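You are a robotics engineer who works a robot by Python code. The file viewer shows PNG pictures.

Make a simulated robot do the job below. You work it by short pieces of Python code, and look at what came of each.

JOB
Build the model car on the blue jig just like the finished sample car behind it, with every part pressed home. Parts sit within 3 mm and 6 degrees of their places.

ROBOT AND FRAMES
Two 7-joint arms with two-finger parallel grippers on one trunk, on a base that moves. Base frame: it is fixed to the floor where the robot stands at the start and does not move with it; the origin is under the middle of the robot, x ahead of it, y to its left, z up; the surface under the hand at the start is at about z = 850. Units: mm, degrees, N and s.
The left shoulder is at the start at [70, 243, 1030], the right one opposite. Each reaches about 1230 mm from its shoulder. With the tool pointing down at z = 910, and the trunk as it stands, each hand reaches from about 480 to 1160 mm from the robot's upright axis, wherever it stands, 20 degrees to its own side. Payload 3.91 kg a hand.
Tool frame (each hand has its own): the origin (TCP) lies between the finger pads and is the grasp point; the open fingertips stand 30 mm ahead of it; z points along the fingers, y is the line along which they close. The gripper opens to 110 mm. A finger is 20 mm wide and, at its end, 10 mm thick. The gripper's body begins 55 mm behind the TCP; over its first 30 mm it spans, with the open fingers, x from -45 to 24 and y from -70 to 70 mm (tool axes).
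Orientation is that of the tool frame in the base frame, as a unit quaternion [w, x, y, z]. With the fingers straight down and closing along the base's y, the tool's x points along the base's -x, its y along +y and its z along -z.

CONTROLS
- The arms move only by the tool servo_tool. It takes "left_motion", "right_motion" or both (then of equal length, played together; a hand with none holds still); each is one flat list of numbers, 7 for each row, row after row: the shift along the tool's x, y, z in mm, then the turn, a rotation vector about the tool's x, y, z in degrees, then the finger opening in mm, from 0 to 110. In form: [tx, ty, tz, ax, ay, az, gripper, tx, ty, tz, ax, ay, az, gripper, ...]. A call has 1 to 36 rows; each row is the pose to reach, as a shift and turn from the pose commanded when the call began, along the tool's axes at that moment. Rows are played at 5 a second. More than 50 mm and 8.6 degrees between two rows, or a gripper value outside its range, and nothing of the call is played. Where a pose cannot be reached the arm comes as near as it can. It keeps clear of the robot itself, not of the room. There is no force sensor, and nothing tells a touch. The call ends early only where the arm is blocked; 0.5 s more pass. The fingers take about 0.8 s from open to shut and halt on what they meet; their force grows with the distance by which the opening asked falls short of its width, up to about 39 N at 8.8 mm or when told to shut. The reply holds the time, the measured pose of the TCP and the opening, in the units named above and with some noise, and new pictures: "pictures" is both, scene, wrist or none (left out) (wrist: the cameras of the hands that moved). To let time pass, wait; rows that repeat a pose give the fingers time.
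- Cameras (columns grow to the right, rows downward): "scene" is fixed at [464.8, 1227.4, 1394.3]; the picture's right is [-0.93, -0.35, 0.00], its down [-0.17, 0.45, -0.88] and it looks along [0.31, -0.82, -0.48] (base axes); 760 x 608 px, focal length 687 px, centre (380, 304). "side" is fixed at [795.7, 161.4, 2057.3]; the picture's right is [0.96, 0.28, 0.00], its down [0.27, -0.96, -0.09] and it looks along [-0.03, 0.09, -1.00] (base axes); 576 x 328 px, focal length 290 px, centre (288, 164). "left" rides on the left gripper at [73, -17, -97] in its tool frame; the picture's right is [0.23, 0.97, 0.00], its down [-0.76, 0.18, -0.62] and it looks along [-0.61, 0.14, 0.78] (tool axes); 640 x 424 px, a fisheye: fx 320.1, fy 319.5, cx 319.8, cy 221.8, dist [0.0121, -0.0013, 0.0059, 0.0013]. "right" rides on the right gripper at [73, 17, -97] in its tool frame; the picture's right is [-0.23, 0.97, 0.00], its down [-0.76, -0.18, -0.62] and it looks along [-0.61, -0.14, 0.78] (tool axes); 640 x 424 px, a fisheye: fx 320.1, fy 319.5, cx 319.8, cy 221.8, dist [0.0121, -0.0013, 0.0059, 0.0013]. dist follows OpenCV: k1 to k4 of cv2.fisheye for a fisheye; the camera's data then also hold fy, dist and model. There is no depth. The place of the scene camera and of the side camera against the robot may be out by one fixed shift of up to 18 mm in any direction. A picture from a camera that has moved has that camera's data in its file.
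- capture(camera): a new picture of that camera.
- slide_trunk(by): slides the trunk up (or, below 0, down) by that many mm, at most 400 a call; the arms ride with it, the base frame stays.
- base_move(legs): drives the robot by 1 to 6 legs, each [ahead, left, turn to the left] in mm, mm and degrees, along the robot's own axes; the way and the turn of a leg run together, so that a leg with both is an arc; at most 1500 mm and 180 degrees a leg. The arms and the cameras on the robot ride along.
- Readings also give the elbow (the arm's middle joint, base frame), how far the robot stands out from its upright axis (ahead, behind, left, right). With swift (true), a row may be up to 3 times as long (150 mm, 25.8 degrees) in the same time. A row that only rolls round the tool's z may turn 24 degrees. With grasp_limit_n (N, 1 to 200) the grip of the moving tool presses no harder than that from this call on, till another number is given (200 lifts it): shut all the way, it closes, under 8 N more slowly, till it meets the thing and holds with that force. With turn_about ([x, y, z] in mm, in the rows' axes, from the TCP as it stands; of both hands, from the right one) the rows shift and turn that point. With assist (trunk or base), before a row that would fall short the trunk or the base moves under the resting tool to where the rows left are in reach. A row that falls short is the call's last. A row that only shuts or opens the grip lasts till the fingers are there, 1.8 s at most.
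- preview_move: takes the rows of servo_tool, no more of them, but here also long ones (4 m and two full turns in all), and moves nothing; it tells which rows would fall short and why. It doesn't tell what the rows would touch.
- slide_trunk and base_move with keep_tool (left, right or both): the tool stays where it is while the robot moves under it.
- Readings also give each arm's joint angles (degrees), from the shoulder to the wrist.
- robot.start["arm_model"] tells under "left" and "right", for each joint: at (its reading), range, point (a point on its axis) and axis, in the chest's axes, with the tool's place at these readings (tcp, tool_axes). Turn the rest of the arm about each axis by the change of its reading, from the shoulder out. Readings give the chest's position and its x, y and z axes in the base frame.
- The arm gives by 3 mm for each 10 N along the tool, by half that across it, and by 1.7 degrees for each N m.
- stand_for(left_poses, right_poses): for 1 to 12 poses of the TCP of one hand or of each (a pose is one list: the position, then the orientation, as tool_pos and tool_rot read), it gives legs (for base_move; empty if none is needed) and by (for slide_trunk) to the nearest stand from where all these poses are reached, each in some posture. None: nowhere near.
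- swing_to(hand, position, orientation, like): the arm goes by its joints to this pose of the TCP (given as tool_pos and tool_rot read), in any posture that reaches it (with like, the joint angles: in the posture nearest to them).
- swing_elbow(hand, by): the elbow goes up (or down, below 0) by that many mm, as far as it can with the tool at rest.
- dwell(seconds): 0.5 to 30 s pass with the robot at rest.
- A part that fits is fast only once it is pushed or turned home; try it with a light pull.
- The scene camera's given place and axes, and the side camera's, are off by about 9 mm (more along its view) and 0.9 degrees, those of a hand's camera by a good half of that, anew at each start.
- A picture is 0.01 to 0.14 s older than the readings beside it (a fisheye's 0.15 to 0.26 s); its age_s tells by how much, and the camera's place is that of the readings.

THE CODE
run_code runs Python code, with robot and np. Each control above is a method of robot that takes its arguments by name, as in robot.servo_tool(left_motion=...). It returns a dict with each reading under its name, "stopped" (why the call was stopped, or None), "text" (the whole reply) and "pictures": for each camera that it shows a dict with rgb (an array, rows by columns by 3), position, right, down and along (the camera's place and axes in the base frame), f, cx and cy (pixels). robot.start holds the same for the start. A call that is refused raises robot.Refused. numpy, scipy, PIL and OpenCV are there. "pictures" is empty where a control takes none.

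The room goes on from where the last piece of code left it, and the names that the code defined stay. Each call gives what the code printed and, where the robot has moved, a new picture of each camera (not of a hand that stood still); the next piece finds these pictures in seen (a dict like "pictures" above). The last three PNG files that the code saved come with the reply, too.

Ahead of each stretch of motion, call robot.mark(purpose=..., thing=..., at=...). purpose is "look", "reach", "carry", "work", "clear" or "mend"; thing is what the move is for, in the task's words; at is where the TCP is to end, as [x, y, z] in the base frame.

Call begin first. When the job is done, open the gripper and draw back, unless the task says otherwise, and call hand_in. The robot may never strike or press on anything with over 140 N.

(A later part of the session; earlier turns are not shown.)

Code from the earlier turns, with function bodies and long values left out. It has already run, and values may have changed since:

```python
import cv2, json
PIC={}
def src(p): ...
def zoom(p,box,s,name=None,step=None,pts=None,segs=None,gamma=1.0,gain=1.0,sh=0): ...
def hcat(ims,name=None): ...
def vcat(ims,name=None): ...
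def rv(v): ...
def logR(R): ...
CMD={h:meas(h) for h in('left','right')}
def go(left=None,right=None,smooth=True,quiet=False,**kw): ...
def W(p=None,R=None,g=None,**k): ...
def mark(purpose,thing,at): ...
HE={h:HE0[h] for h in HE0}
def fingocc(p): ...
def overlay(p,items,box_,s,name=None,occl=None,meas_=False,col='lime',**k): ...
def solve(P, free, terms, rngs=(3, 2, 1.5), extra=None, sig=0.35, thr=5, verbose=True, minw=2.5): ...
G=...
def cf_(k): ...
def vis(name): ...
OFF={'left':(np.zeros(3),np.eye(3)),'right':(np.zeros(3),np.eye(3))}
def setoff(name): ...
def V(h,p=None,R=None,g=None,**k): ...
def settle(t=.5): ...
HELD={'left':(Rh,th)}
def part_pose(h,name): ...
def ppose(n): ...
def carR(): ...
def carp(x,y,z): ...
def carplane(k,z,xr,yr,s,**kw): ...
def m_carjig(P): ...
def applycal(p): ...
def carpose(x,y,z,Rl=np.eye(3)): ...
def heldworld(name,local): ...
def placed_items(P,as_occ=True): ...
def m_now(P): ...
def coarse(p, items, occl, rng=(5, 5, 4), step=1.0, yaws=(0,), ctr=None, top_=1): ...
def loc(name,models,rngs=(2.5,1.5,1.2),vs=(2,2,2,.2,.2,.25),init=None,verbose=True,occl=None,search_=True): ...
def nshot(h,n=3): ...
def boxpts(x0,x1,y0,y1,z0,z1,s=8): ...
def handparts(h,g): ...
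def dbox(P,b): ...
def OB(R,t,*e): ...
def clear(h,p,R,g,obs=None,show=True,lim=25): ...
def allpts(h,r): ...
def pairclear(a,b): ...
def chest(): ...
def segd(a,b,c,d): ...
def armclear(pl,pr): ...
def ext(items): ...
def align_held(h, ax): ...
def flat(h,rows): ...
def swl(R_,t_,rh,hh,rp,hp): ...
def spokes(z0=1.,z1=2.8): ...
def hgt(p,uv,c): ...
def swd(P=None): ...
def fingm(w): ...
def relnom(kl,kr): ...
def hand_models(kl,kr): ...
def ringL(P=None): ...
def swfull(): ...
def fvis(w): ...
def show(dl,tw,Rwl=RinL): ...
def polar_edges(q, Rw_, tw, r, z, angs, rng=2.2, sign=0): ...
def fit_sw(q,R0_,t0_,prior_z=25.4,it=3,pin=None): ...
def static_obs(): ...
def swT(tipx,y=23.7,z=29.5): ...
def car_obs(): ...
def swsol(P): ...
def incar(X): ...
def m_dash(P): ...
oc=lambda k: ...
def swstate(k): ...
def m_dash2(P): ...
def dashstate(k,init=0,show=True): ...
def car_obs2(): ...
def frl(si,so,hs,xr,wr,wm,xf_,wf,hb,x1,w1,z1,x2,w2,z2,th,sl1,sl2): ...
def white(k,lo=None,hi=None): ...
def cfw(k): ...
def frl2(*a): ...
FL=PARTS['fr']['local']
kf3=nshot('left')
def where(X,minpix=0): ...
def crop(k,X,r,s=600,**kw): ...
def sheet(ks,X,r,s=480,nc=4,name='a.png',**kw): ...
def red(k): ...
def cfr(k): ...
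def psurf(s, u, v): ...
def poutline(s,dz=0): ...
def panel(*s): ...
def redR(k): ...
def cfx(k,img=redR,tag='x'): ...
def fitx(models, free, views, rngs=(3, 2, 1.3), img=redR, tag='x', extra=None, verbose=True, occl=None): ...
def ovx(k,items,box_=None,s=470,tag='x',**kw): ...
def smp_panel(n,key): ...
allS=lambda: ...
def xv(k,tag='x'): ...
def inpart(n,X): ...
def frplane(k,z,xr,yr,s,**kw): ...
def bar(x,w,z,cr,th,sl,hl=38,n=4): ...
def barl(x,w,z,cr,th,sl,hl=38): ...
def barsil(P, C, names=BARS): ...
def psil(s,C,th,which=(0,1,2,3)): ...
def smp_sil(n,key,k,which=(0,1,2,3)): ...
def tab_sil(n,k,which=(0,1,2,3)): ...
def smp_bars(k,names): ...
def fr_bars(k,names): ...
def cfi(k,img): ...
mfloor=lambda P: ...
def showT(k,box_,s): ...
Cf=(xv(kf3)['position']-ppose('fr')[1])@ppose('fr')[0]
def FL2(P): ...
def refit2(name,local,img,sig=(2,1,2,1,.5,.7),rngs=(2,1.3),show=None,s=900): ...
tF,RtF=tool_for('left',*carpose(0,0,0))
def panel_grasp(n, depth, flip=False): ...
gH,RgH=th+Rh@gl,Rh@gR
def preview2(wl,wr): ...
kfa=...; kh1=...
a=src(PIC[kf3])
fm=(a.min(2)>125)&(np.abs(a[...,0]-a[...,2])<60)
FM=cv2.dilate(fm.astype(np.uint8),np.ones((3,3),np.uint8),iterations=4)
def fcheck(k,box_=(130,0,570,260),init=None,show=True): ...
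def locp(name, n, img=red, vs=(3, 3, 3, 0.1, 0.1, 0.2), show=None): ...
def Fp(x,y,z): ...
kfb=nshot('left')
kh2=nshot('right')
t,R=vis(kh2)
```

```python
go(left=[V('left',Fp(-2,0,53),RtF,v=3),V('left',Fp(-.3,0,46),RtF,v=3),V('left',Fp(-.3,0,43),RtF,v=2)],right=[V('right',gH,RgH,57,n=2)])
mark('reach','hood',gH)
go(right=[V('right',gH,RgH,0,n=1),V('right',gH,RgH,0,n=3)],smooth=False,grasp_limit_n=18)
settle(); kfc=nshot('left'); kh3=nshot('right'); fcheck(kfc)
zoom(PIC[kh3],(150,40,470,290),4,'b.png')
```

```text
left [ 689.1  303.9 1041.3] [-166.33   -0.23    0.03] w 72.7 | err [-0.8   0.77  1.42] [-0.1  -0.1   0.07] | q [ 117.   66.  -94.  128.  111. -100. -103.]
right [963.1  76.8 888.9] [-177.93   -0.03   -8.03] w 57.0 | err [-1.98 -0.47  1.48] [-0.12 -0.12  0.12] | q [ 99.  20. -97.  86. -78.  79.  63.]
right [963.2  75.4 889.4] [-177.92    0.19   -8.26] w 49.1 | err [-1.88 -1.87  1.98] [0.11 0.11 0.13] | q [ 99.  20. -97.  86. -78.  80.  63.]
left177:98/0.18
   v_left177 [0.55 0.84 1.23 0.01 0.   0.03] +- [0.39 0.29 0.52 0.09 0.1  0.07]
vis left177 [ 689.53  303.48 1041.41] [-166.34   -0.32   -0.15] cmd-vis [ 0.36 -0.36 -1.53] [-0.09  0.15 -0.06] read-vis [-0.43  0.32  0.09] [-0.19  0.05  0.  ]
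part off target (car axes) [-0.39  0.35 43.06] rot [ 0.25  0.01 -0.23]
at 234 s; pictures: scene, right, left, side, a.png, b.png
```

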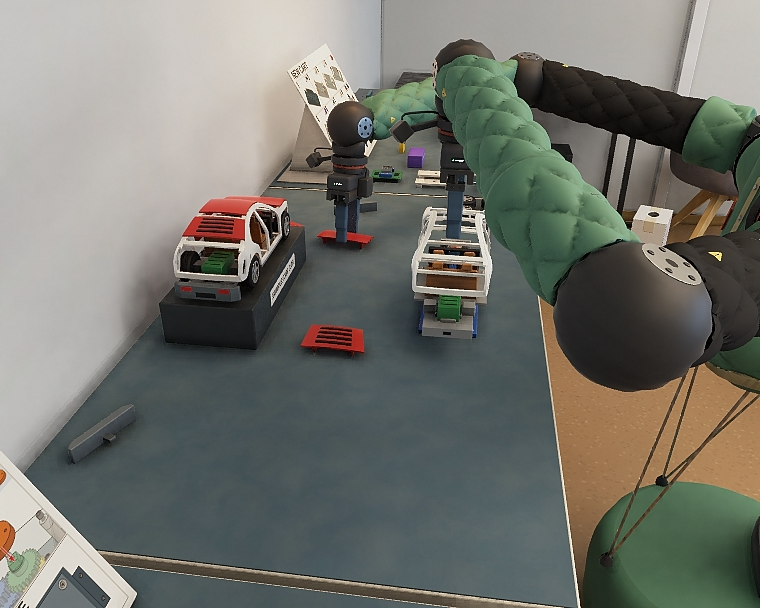

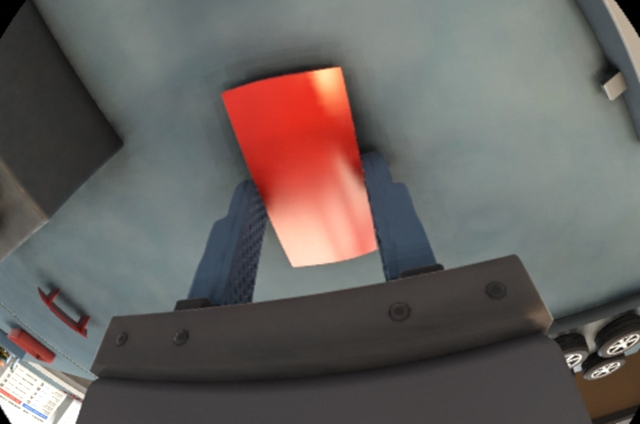

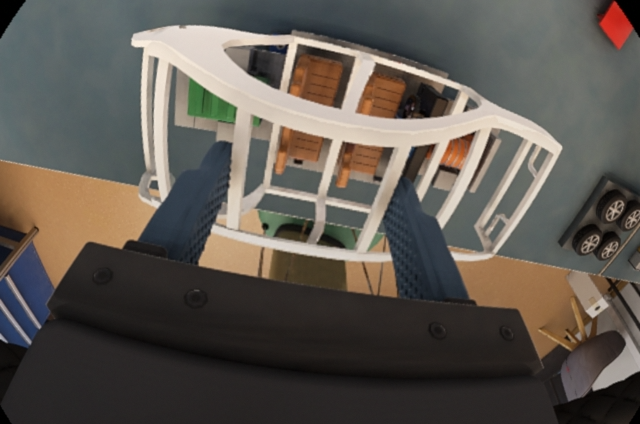

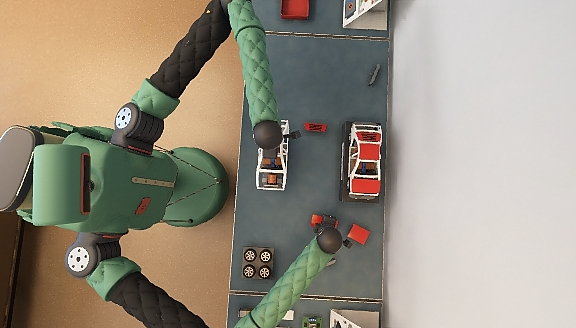

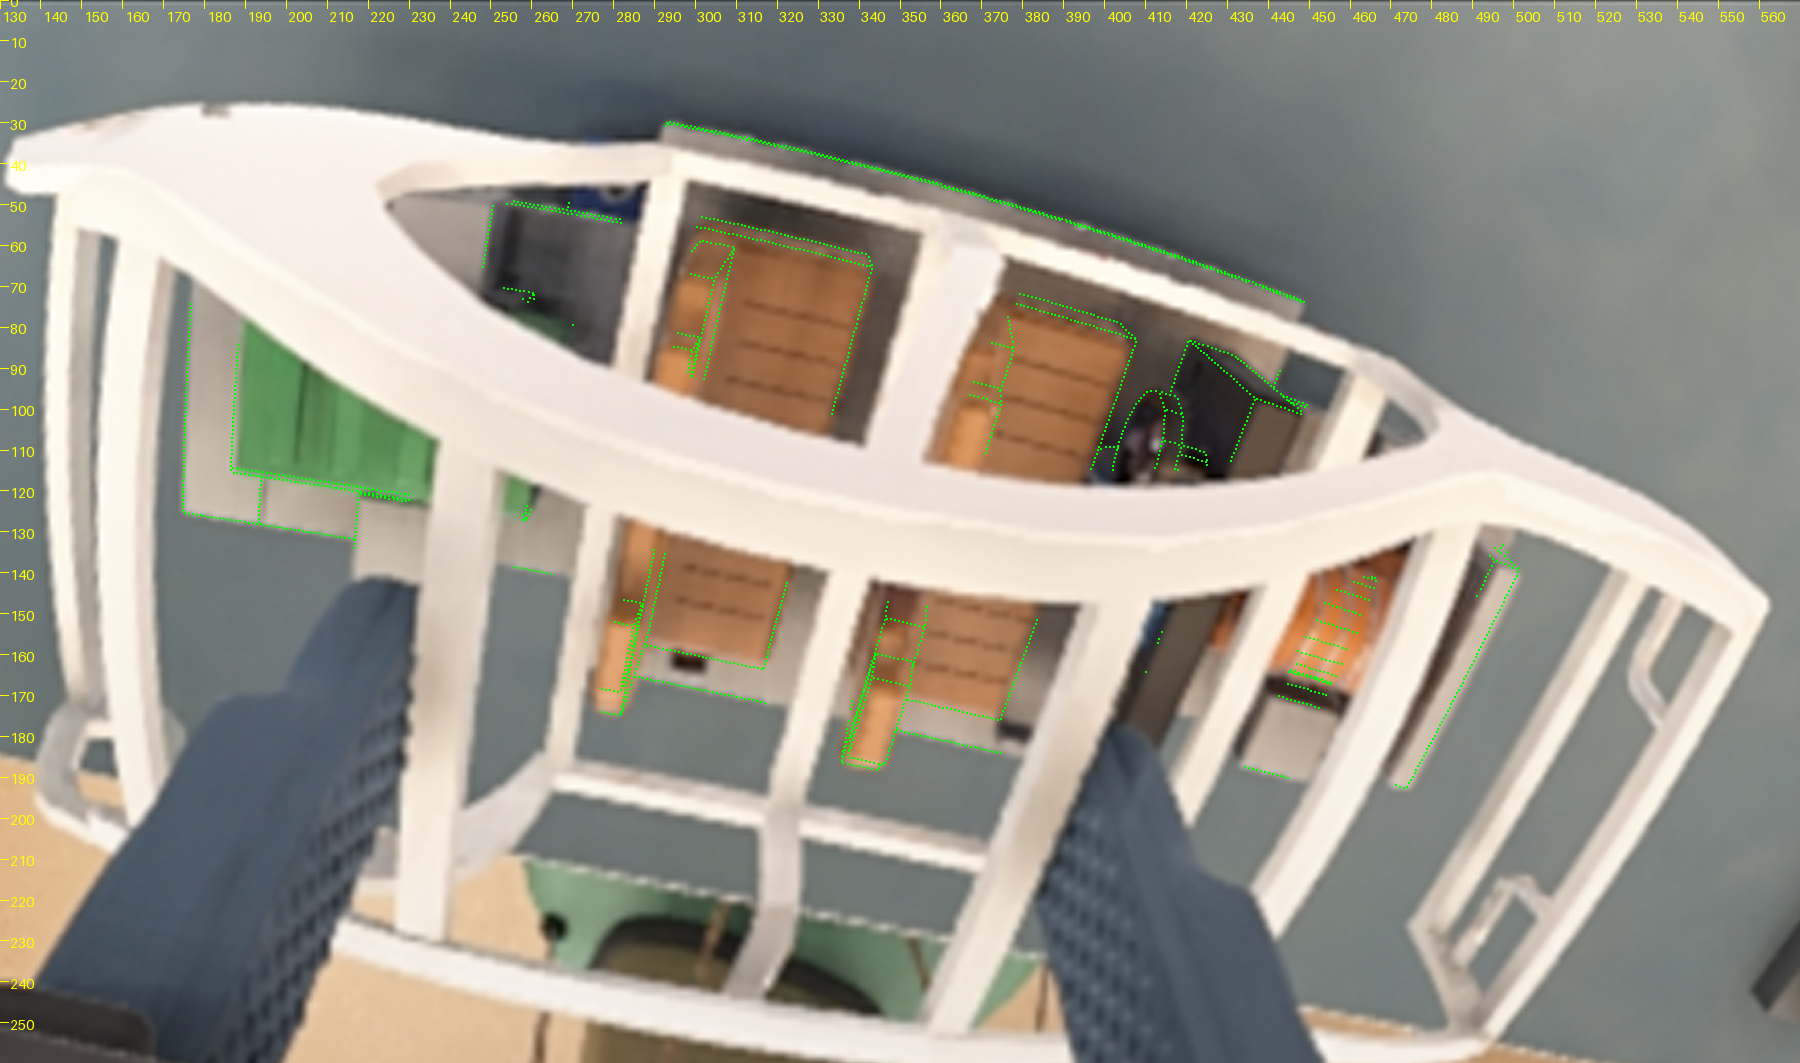

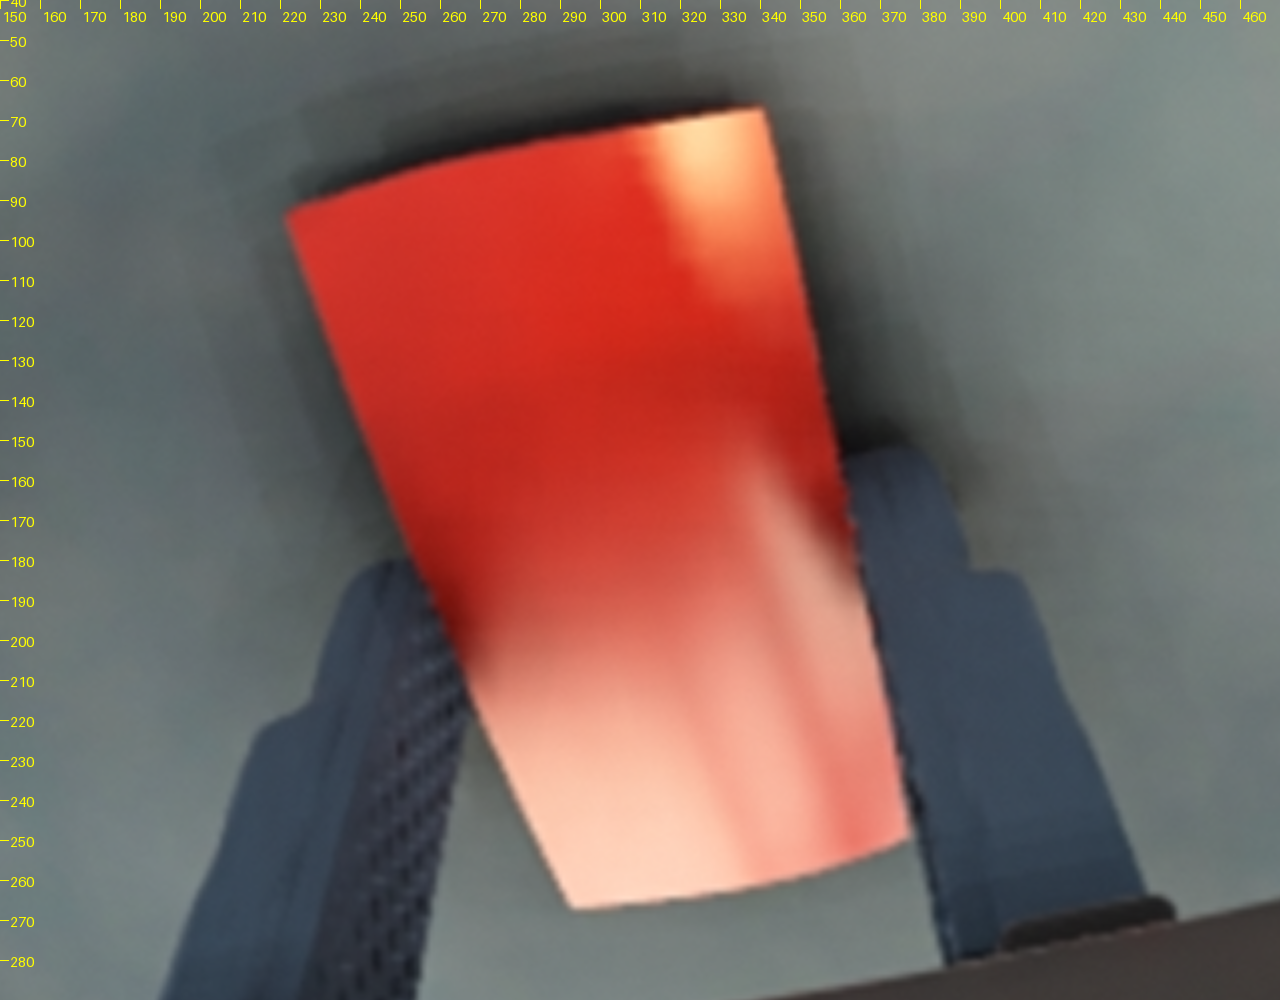

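```python
mark('carry','body frame',tF)
go(left=[V('left',Fp(.2,0,35),RtF,v=3),V('left',Fp(0,0,20),RtF,v=5),V('left',Fp(0,0,8.5),RtF,v=4)])
settle(); kfd=nshot('left'); fcheck(kfd)
```

```text
left [ 690.3  303.6 1007.5] [-166.33   -0.24   -0.09] w 72.7 | err [0.35 0.85 2.19] [ 0.08 -0.32 -0.16] | q [ 115.   66.  -96.  129.  108.  -97. -103.]
left179:64/0.28
   v_left179 [ 1.21 -0.66 -0.81 -0.   -0.02  0.18] +- [0.27 0.27 0.24 0.09 0.1  0.07]
vis left179 [ 691.07  303.59 1007.02] [-166.28   -0.23   -0.1 ] cmd-vis [-1.12 -0.84 -1.72] [-0.09  0.31  0.11] read-vis [-0.67  0.21  0.38] [-0.12 -0.03 -0.05]
part off target (car axes) [-0.06  1.73  8.7 ] rot [ 0.15 -0.04 -0.17]
at 237 s; pictures: scene, left, side, a.png
```

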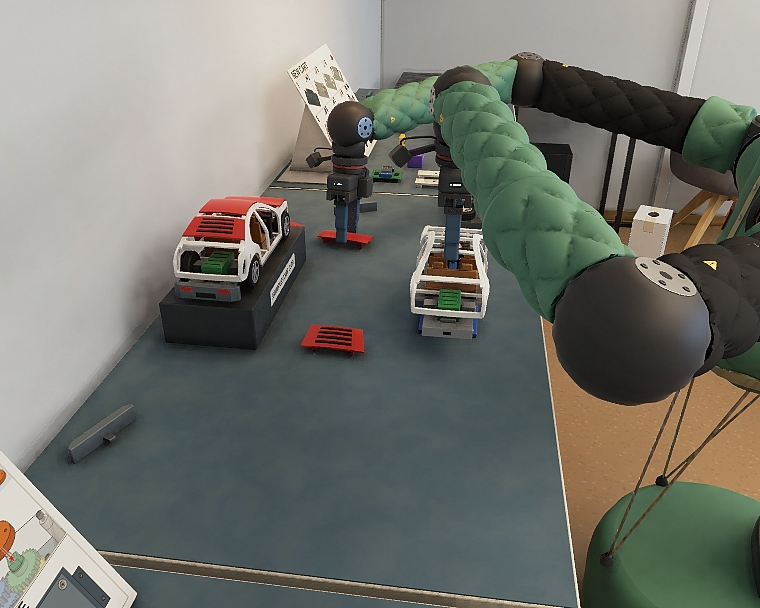

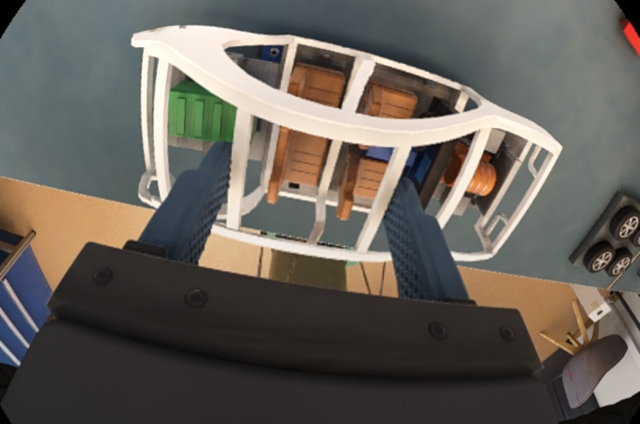

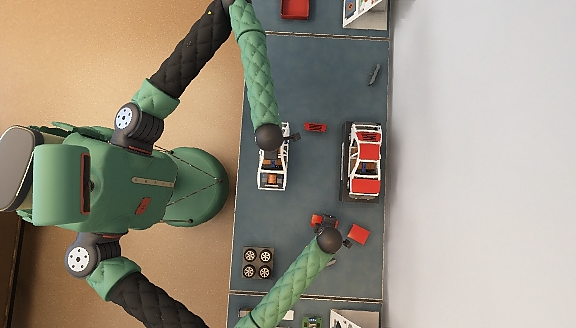

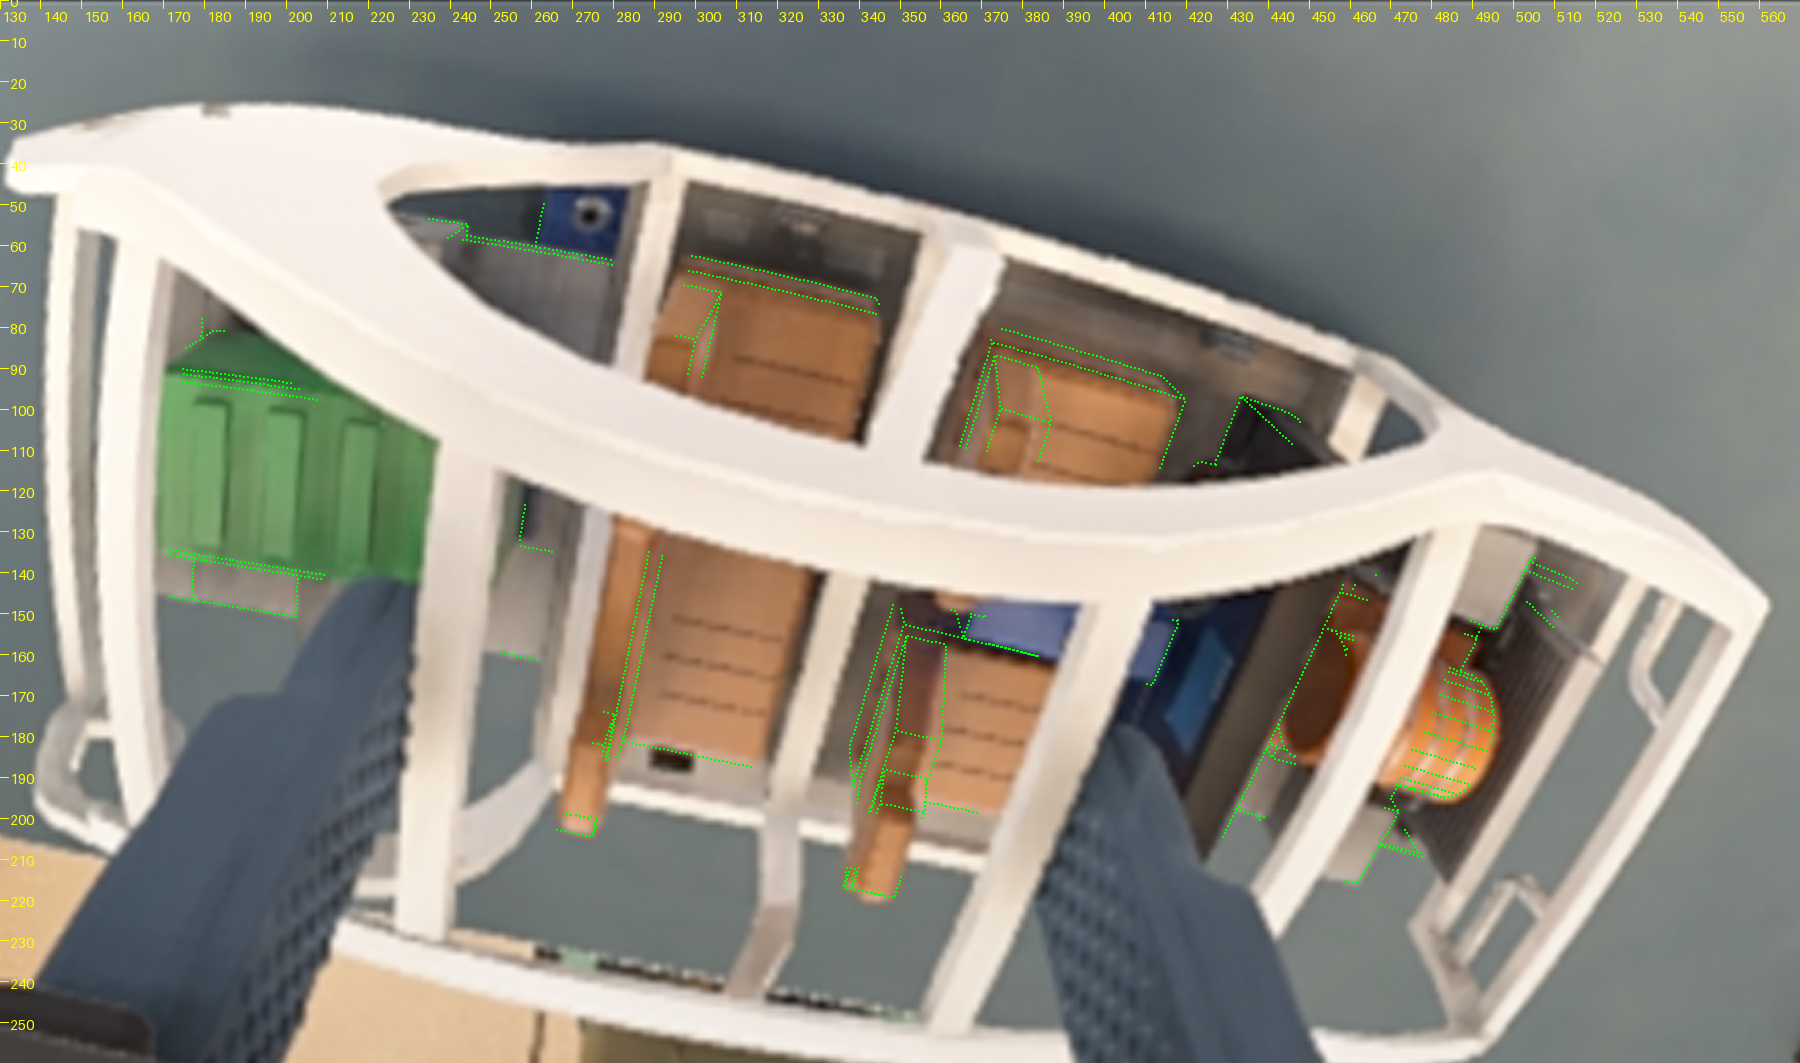

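```python
def m_full(P): return m_carjig(P)+placed_items(P,False)
PIC[kfd]['imask']=FM
loc(kfd,[m_full],vs=(1.5,1.5,1.5,.1,.1,.15),init=G['v_'+kfd],search_=False); PIC[kfd].pop('imask')
Rp,tp=part_pose('left',kfd); print(carR().T@(tp-carp(0,0,0)))
# tabs as seen in an unobstructed picture
vcat([hcat([carplane('right172',5.5,(-50,-20),(40,60),16,step=2),carplane('right172',5.5,(20,50),(40,60),16,step=2),carplane('right172',5.5,(20,50),(-60,-40),16,step=2)]),
 hcat([carplane(kfd,5.5,(-50,-20),(40,60),16,step=2,gamma=.7),carplane(kfd,5.5,(20,50),(40,60),16,step=2,gamma=.7),carplane(kfd,5.5,(-50,-20),(-60,-40),16,step=2)]),
 hcat([carplane(kfc,5.5,(-50,-20),(-60,-40),16,step=2),carplane(kfb,5.5,(20,50),(-60,-40),16,step=2)])],'a.png')
```

```text
left179:489/0.50
   v_left179 [ 1.31 -0.33 -0.22 -0.03 -0.04  0.23] +- [0.15 0.12 0.13 0.06 0.08 0.05]
vis left179 [ 691.17  303.93 1007.61] [-166.23   -0.24   -0.07] cmd-vis [-1.22 -1.18 -2.31] [-0.06  0.33  0.06] read-vis [-0.77 -0.13 -0.21] [-0.1  -0.01 -0.1 ]
[-0.31  1.95  9.31]
at 237 s; pictures: a.png
```

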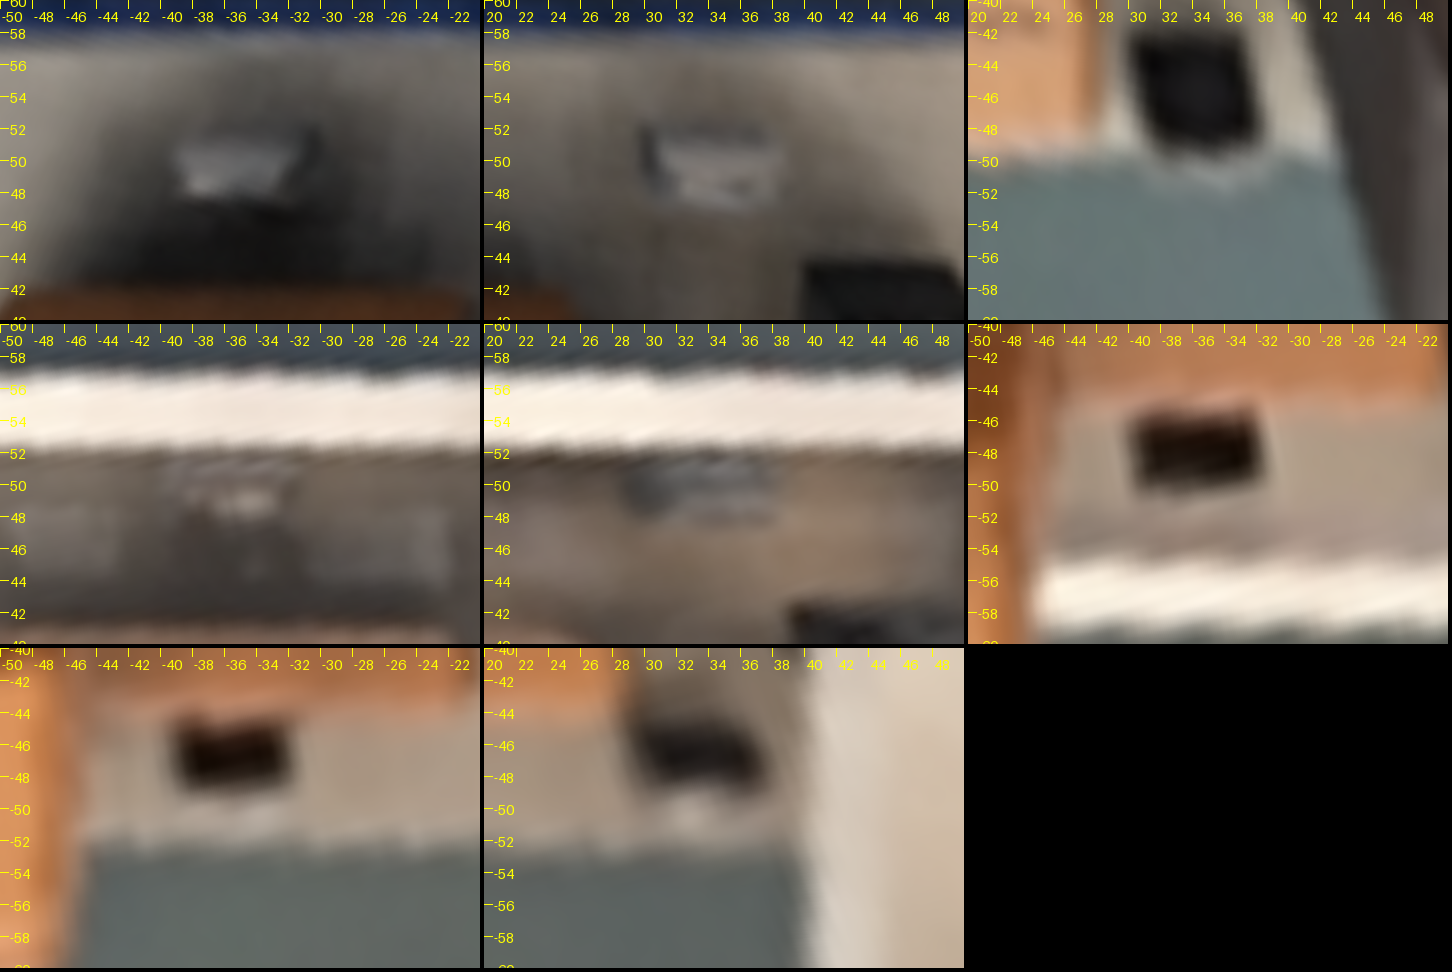

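```python
OFF['left']=(np.array([-1.0,-.8,-2.0]),rv([-.05,.25,.05]))
go(left=[V('left',Fp(0,0,7),RtF,n=2),V('left',Fp(0,0,0.5),RtF,v=2.5)])
settle(); kfe=nshot('left')
def fcheck2(k,init=None,box_=(130,0,570,260)):
    PIC[k]['imask']=FM
    loc(k,[m_full],vs=(1.5,1.5,1.5,.1,.1,.15),init=init); PIC[k].pop('imask')
    Rp,tp=part_pose('left',k); Rt,tt=carpose(0,0,0)
    print('part off target (car axes)',carR().T@(tp-tt),'rot',carR().T@logR(Rp@Rt.T))
    overlay(PIC[k],m_now(G),box_,1800,'a.png',gamma=.8)
fcheck2(kfe)
```

```text
left [ 687.8  303.4 1000.6] [-166.22   -0.24   -0.09] w 72.7 | err [-0.79  1.1   3.77] [ 0.04 -0.42 -0.16] | q [ 114.   67.  -96.  130.  107.  -97. -103.]
left180:479/0.49
   v_left180 [ 0.51 -0.29  0.74  0.01  0.01  0.2 ] +- [0.14 0.12 0.11 0.07 0.08 0.05]
vis left180 [ 690.36  303.9  1000.32] [-165.92    0.17   -0.16] cmd-vis [-1.76 -1.6  -3.48] [-0.01  0.01 -0.14] read-vis [-1.16  0.8  -0.32] [-0.11 -0.2  -0.18]
part off target (car axes) [-0.62  0.62  1.98] rot [-0.24  0.02  0.19]
at 239 s; pictures: scene, left, side, a.png
```

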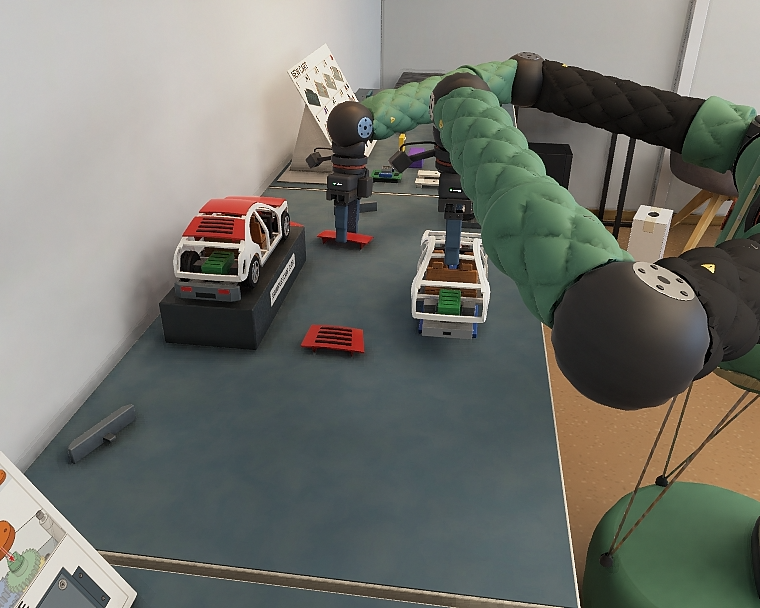

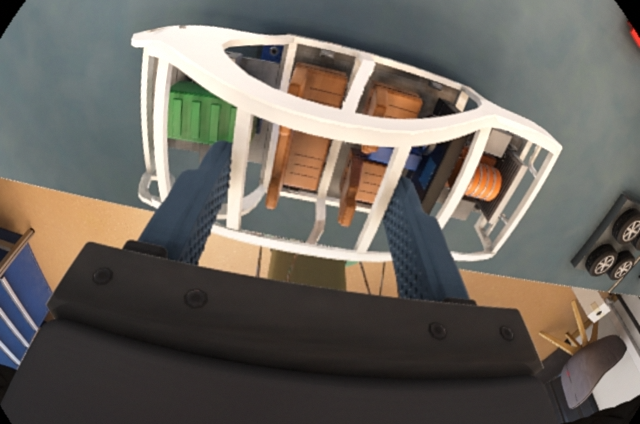

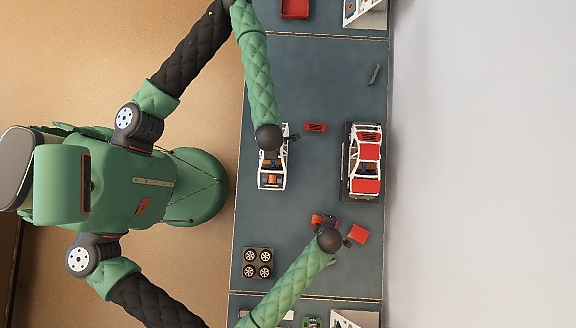

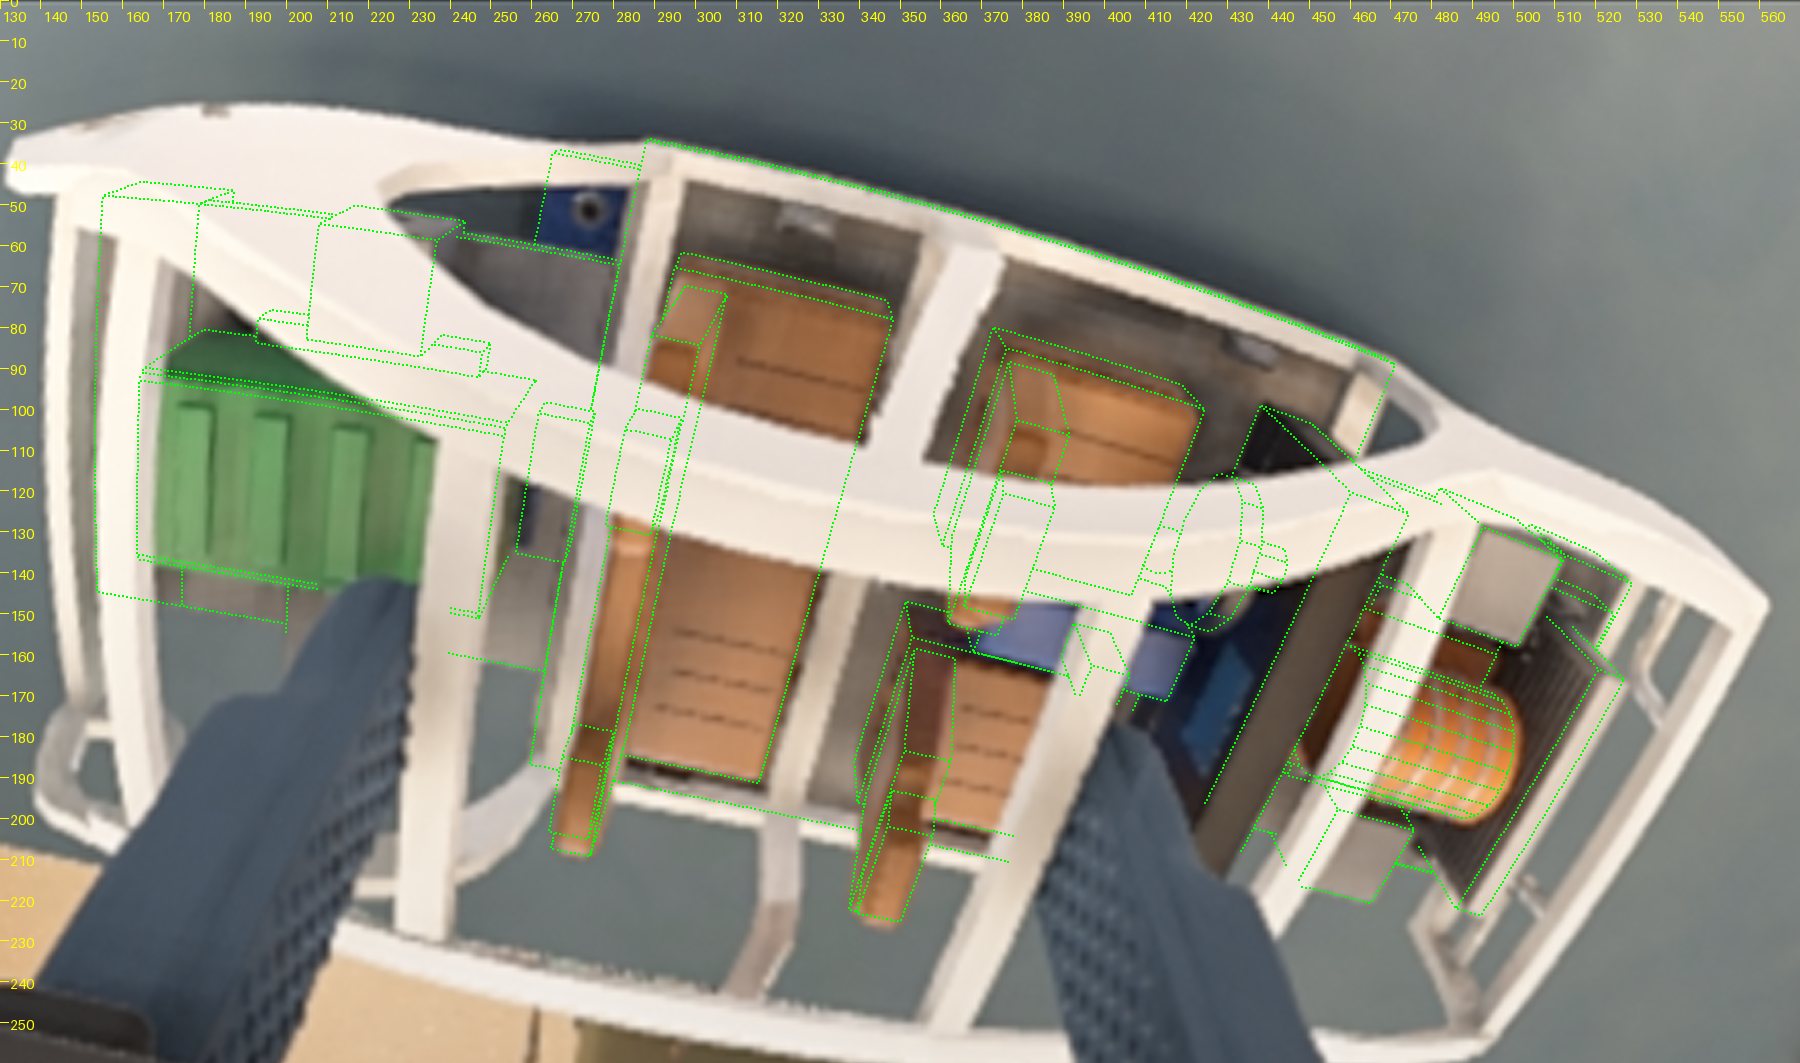

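```python
mark('work','body frame',tF)
go(left=[V('left',Fp(0,0,-8),RtF,v=2.5)])
settle(); kff=nshot('left'); fcheck2(kff)
H0=HELD['left']; refit2(kff,lambda P:barsil(P,Cf,['hd1','hd2','cowl','deck','fbar']),white,sig=(.5,.3,1,.3,.3,.3)); HELD['left']=H0
```

```text
left [689.7 302.1 999.2] [-166.11   -0.5    -0.29] w 72.2 | err [ 1.86  0.6  12.35] [ 0.26 -0.38  0.14] | q [ 114.   67.  -95.  130.  106.  -97. -103.]
left181:475/0.50
   v_left181 [-0.75 -0.54  0.1  -0.05 -0.01  0.17] +- [0.14 0.11 0.12 0.07 0.08 0.05]
vis left181 [689.62 303.84 998.88] [-166.09   -0.54   -0.18] cmd-vis [ -1.78  -2.34 -12.03] [-0.17  0.45 -0.15] read-vis [ 0.08 -1.74  0.22] [-0.04  0.17 -0.01]
part off target (car axes) [-0.8  1.   0.5] rot [0.46 0.05 0.01]
left181:322/0.30
   h [-0.32  0.17 -1.45 -0.12 -0.42 -0.13] +- [0.46 0.04 0.06 0.03 0.19 0.11]
held [-2.53 31.31 96.59]
at 241 s; pictures: scene, side, a.png
```

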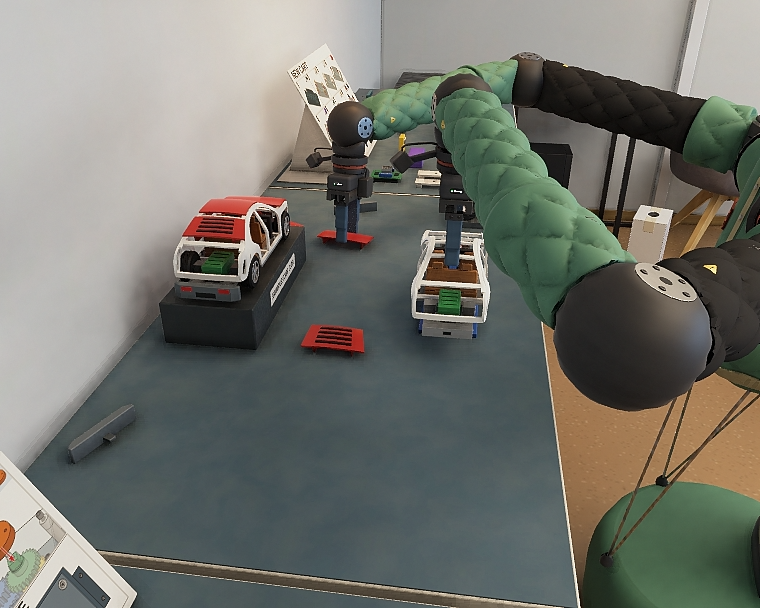

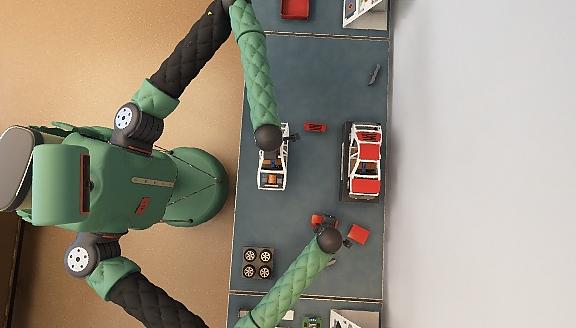

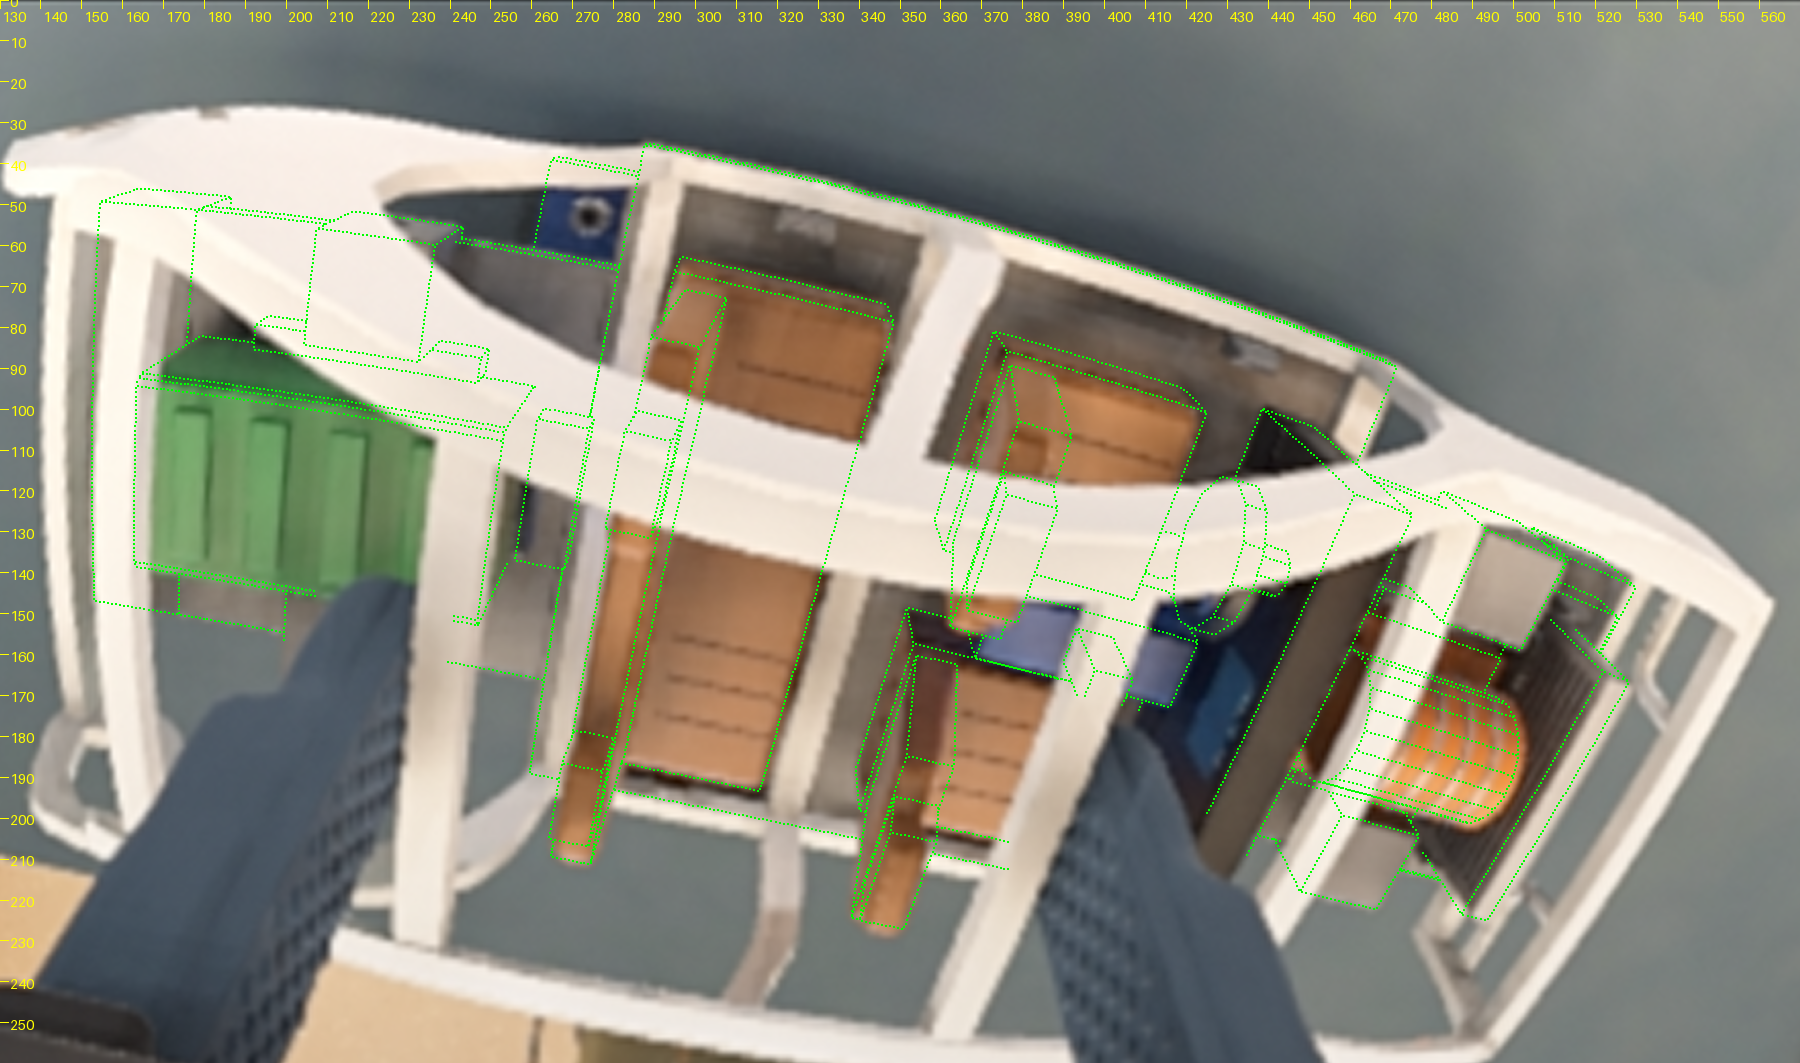

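```python
def fpose(k):
    # frame against the chassis, both from one picture
    PIC[k]['imask']=FM; loc(k,[m_full],vs=(1.5,1.5,1.5,.1,.1,.15),verbose=False); PIC[k].pop('imask')
    H0=HELD['left']; refit2(k,lambda P:barsil(P,Cf,['hd1','hd2','cowl','deck','fbar'])+[FL(P)[1]],white,sig=(.3,.3,1.5,.3,.3,.3)); Rp,tp=part_pose('left',k); HELD['left']=H0
    print(k,'frame in car axes',carR().T@(tp-carp(0,0,0)),carR().T@logR(Rp@carR().T))
OFF['left']=(np.array([-1.0,-.8,-2.0]),rv([-.05,.25,.05]))
go(left=[V('left',Fp(0,0,4.0),RtF,v=4)])
settle(); kfg=nshot('left')
for k in(kfd,kfe,kff,kfg): fpose(k)
```

```text
left [689.9 302.  999.2] [-166.11   -0.16   -0.33] w 72.1 | err [ 1.31 -0.3  -1.13] [ 0.26 -0.28 -0.05] | q [ 114.   67.  -95.  130.  107.  -97. -103.]
vis left179 [ 691.17  303.92 1007.65] [-166.22   -0.25   -0.06] cmd-vis [-1.21 -1.18 -2.34] [-0.06  0.34  0.05] read-vis [-0.77 -0.12 -0.25] [-0.09 -0.   -0.11]
left179:375/0.31
   h [ 0.06  0.12 -0.06 -0.07 -0.08 -0.07] +- [0.07 0.04 0.06 0.04 0.18 0.09]
held [-2.14 31.25 97.99]
left179 frame in car axes [-0.18  2.03  9.4 ] [ 0.09 -0.14 -0.04]
vis left180 [ 690.36  303.9  1000.32] [-165.92    0.17   -0.16] cmd-vis [-1.76 -1.6  -3.48] [-0.01  0.01 -0.14] read-vis [-1.16  0.8  -0.32] [-0.11 -0.2  -0.18]
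left180:378/0.31
   h [ 0.18  0.08 -0.09 -0.03 -0.08 -0.09] +- [0.07 0.04 0.06 0.03 0.17 0.08]
held [-2.02 31.21 97.95]
left180 frame in car axes [-0.54  0.8   2.07] [-0.32 -0.01  0.28]
vis left181 [689.62 303.84 998.88] [-166.09   -0.54   -0.18] cmd-vis [ -1.78  -2.34 -12.03] [-0.17  0.45 -0.15] read-vis [ 0.08 -1.74  0.22] [-0.04  0.17 -0.01]
left181:379/0.28
   h [-0.17  0.18 -1.45 -0.12 -0.39 -0.24] +- [0.07 0.04 0.06 0.03 0.17 0.08]
held [-2.37 31.31 96.59]
left181 frame in car axes [-0.61  0.82  1.95] [ 0.07 -0.07  0.26]
vis left182 [689.85 303.62 999.23] [-166.11   -0.27   -0.31] cmd-vis [-1.26 -1.32  1.11] [-0.26  0.39  0.05] read-vis [ 0.05 -1.62 -0.03] [-0.01  0.11  0.  ]
left182:378/0.32
   h [ 0.16  0.15 -1.43 -0.1  -0.22 -0.23] +- [0.07 0.04 0.06 0.04 0.18 0.09]
held [-2.04 31.29 96.61]
left182 frame in car axes [-0.58  0.86  2.23] [-0.03  0.07  0.23]
at 242 s; pictures: scene, side
```

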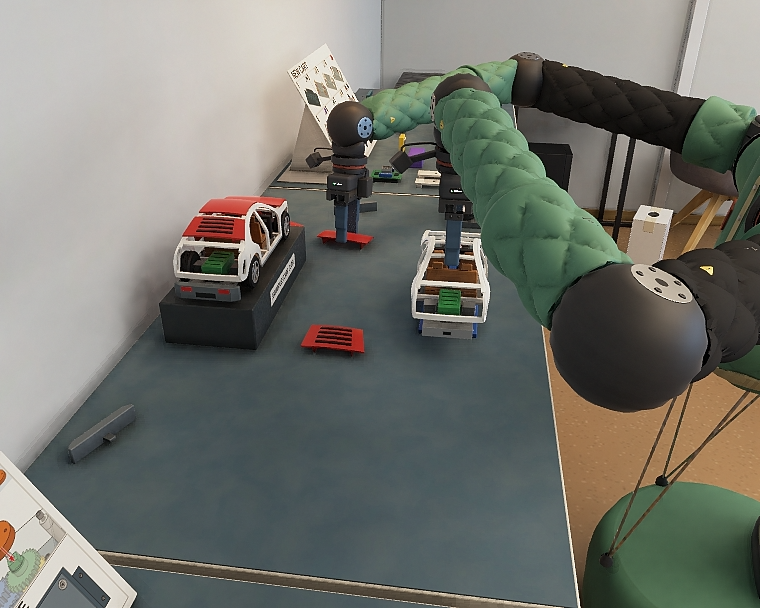

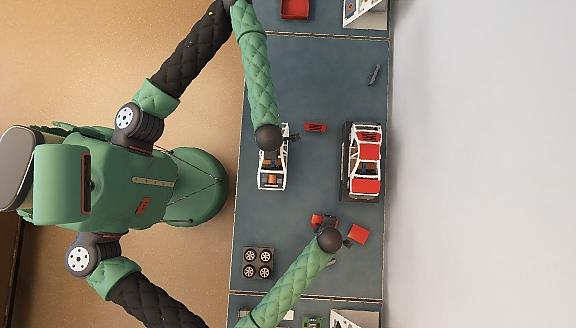

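```python
mark('clear','body frame',Fp(0,0,40))
go(left=[V('left',Fp(0,0,1),RtF,n=1),V('left',Fp(0,0,1),RtF,86,n=1),V('left',Fp(0,0,1),RtF,86,n=2)],smooth=False,quiet=True)
pr,Rr=CMD['right']
go(left=[V('left',Fp(0,0,35),RtF,86,v=14)],right=[W(pr+[0,0,25],Rr,v=10)])
settle(); kfh=nshot('left'); kh4=nshot('right')
# hood in the hand
t,R=vis(kh2); Rh,th=ppose('hood'); HELD['right']=(RgH.T@Rh,RgH.T@(th-gH)); print(HELD['right'][1])
def held_sil(n,h):
    R,t=HELD[h]; C=(HE[h][0]-t)@R
    return lambda P:psil(P[n+'_s'],C,P['pth'][0])
HL=held_sil('hood','right')
refit2(kh3,HL,red,sig=(2,2,2,2,2,1),rngs=(3,2,1.3)); a3=HELD['right']
refit2(kh4,HL,red,sig=(2,2,2,2,2,1),rngs=(3,2,1.3),show=(150,40,470,290))
def depth(n,h):
    R,t=HELD[h]; s=G[n+'_s']; return [(R@psurf(s,u,0)+t) for u in(-1,1)]
print(depth('hood','right'))
```

```text
left [ 689.4  302.1 1037.7] [-166.33    0.34   -0.04] w 86.1 | err [1.09 0.31 3.26] [ 0.07 -0.01 -0.28] | q [ 116.   66.  -94.  128.  111.  -99. -103.]
right [963.5  73.7 913.4] [-177.91    0.31   -8.27] w 49.1 | err [-1.58 -3.57  0.98] [0.11 0.22 0.14] | q [100.  20. -96.  85. -77.  81.  62.]
[ 0.    1.69 38.97]
right178:165/0.19
   h [ 0.42 -0.56 -0.25 -0.77 -0.06 -0.06] +- [0.09 0.08 0.18 0.42 0.14 0.08]
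held [ 0.42  1.13 38.71]
right184:165/0.21
   h [ 0.03  0.02  0.07 -0.16  0.14  0.02] +- [0.09 0.08 0.18 0.42 0.15 0.08]
held [ 0.45  1.14 38.78]
[array([  0.42, -25.56,  27.15]), array([ 0.45, 24.08, 26.34])]
at 245 s; pictures: scene, right, left, side, a.png
```

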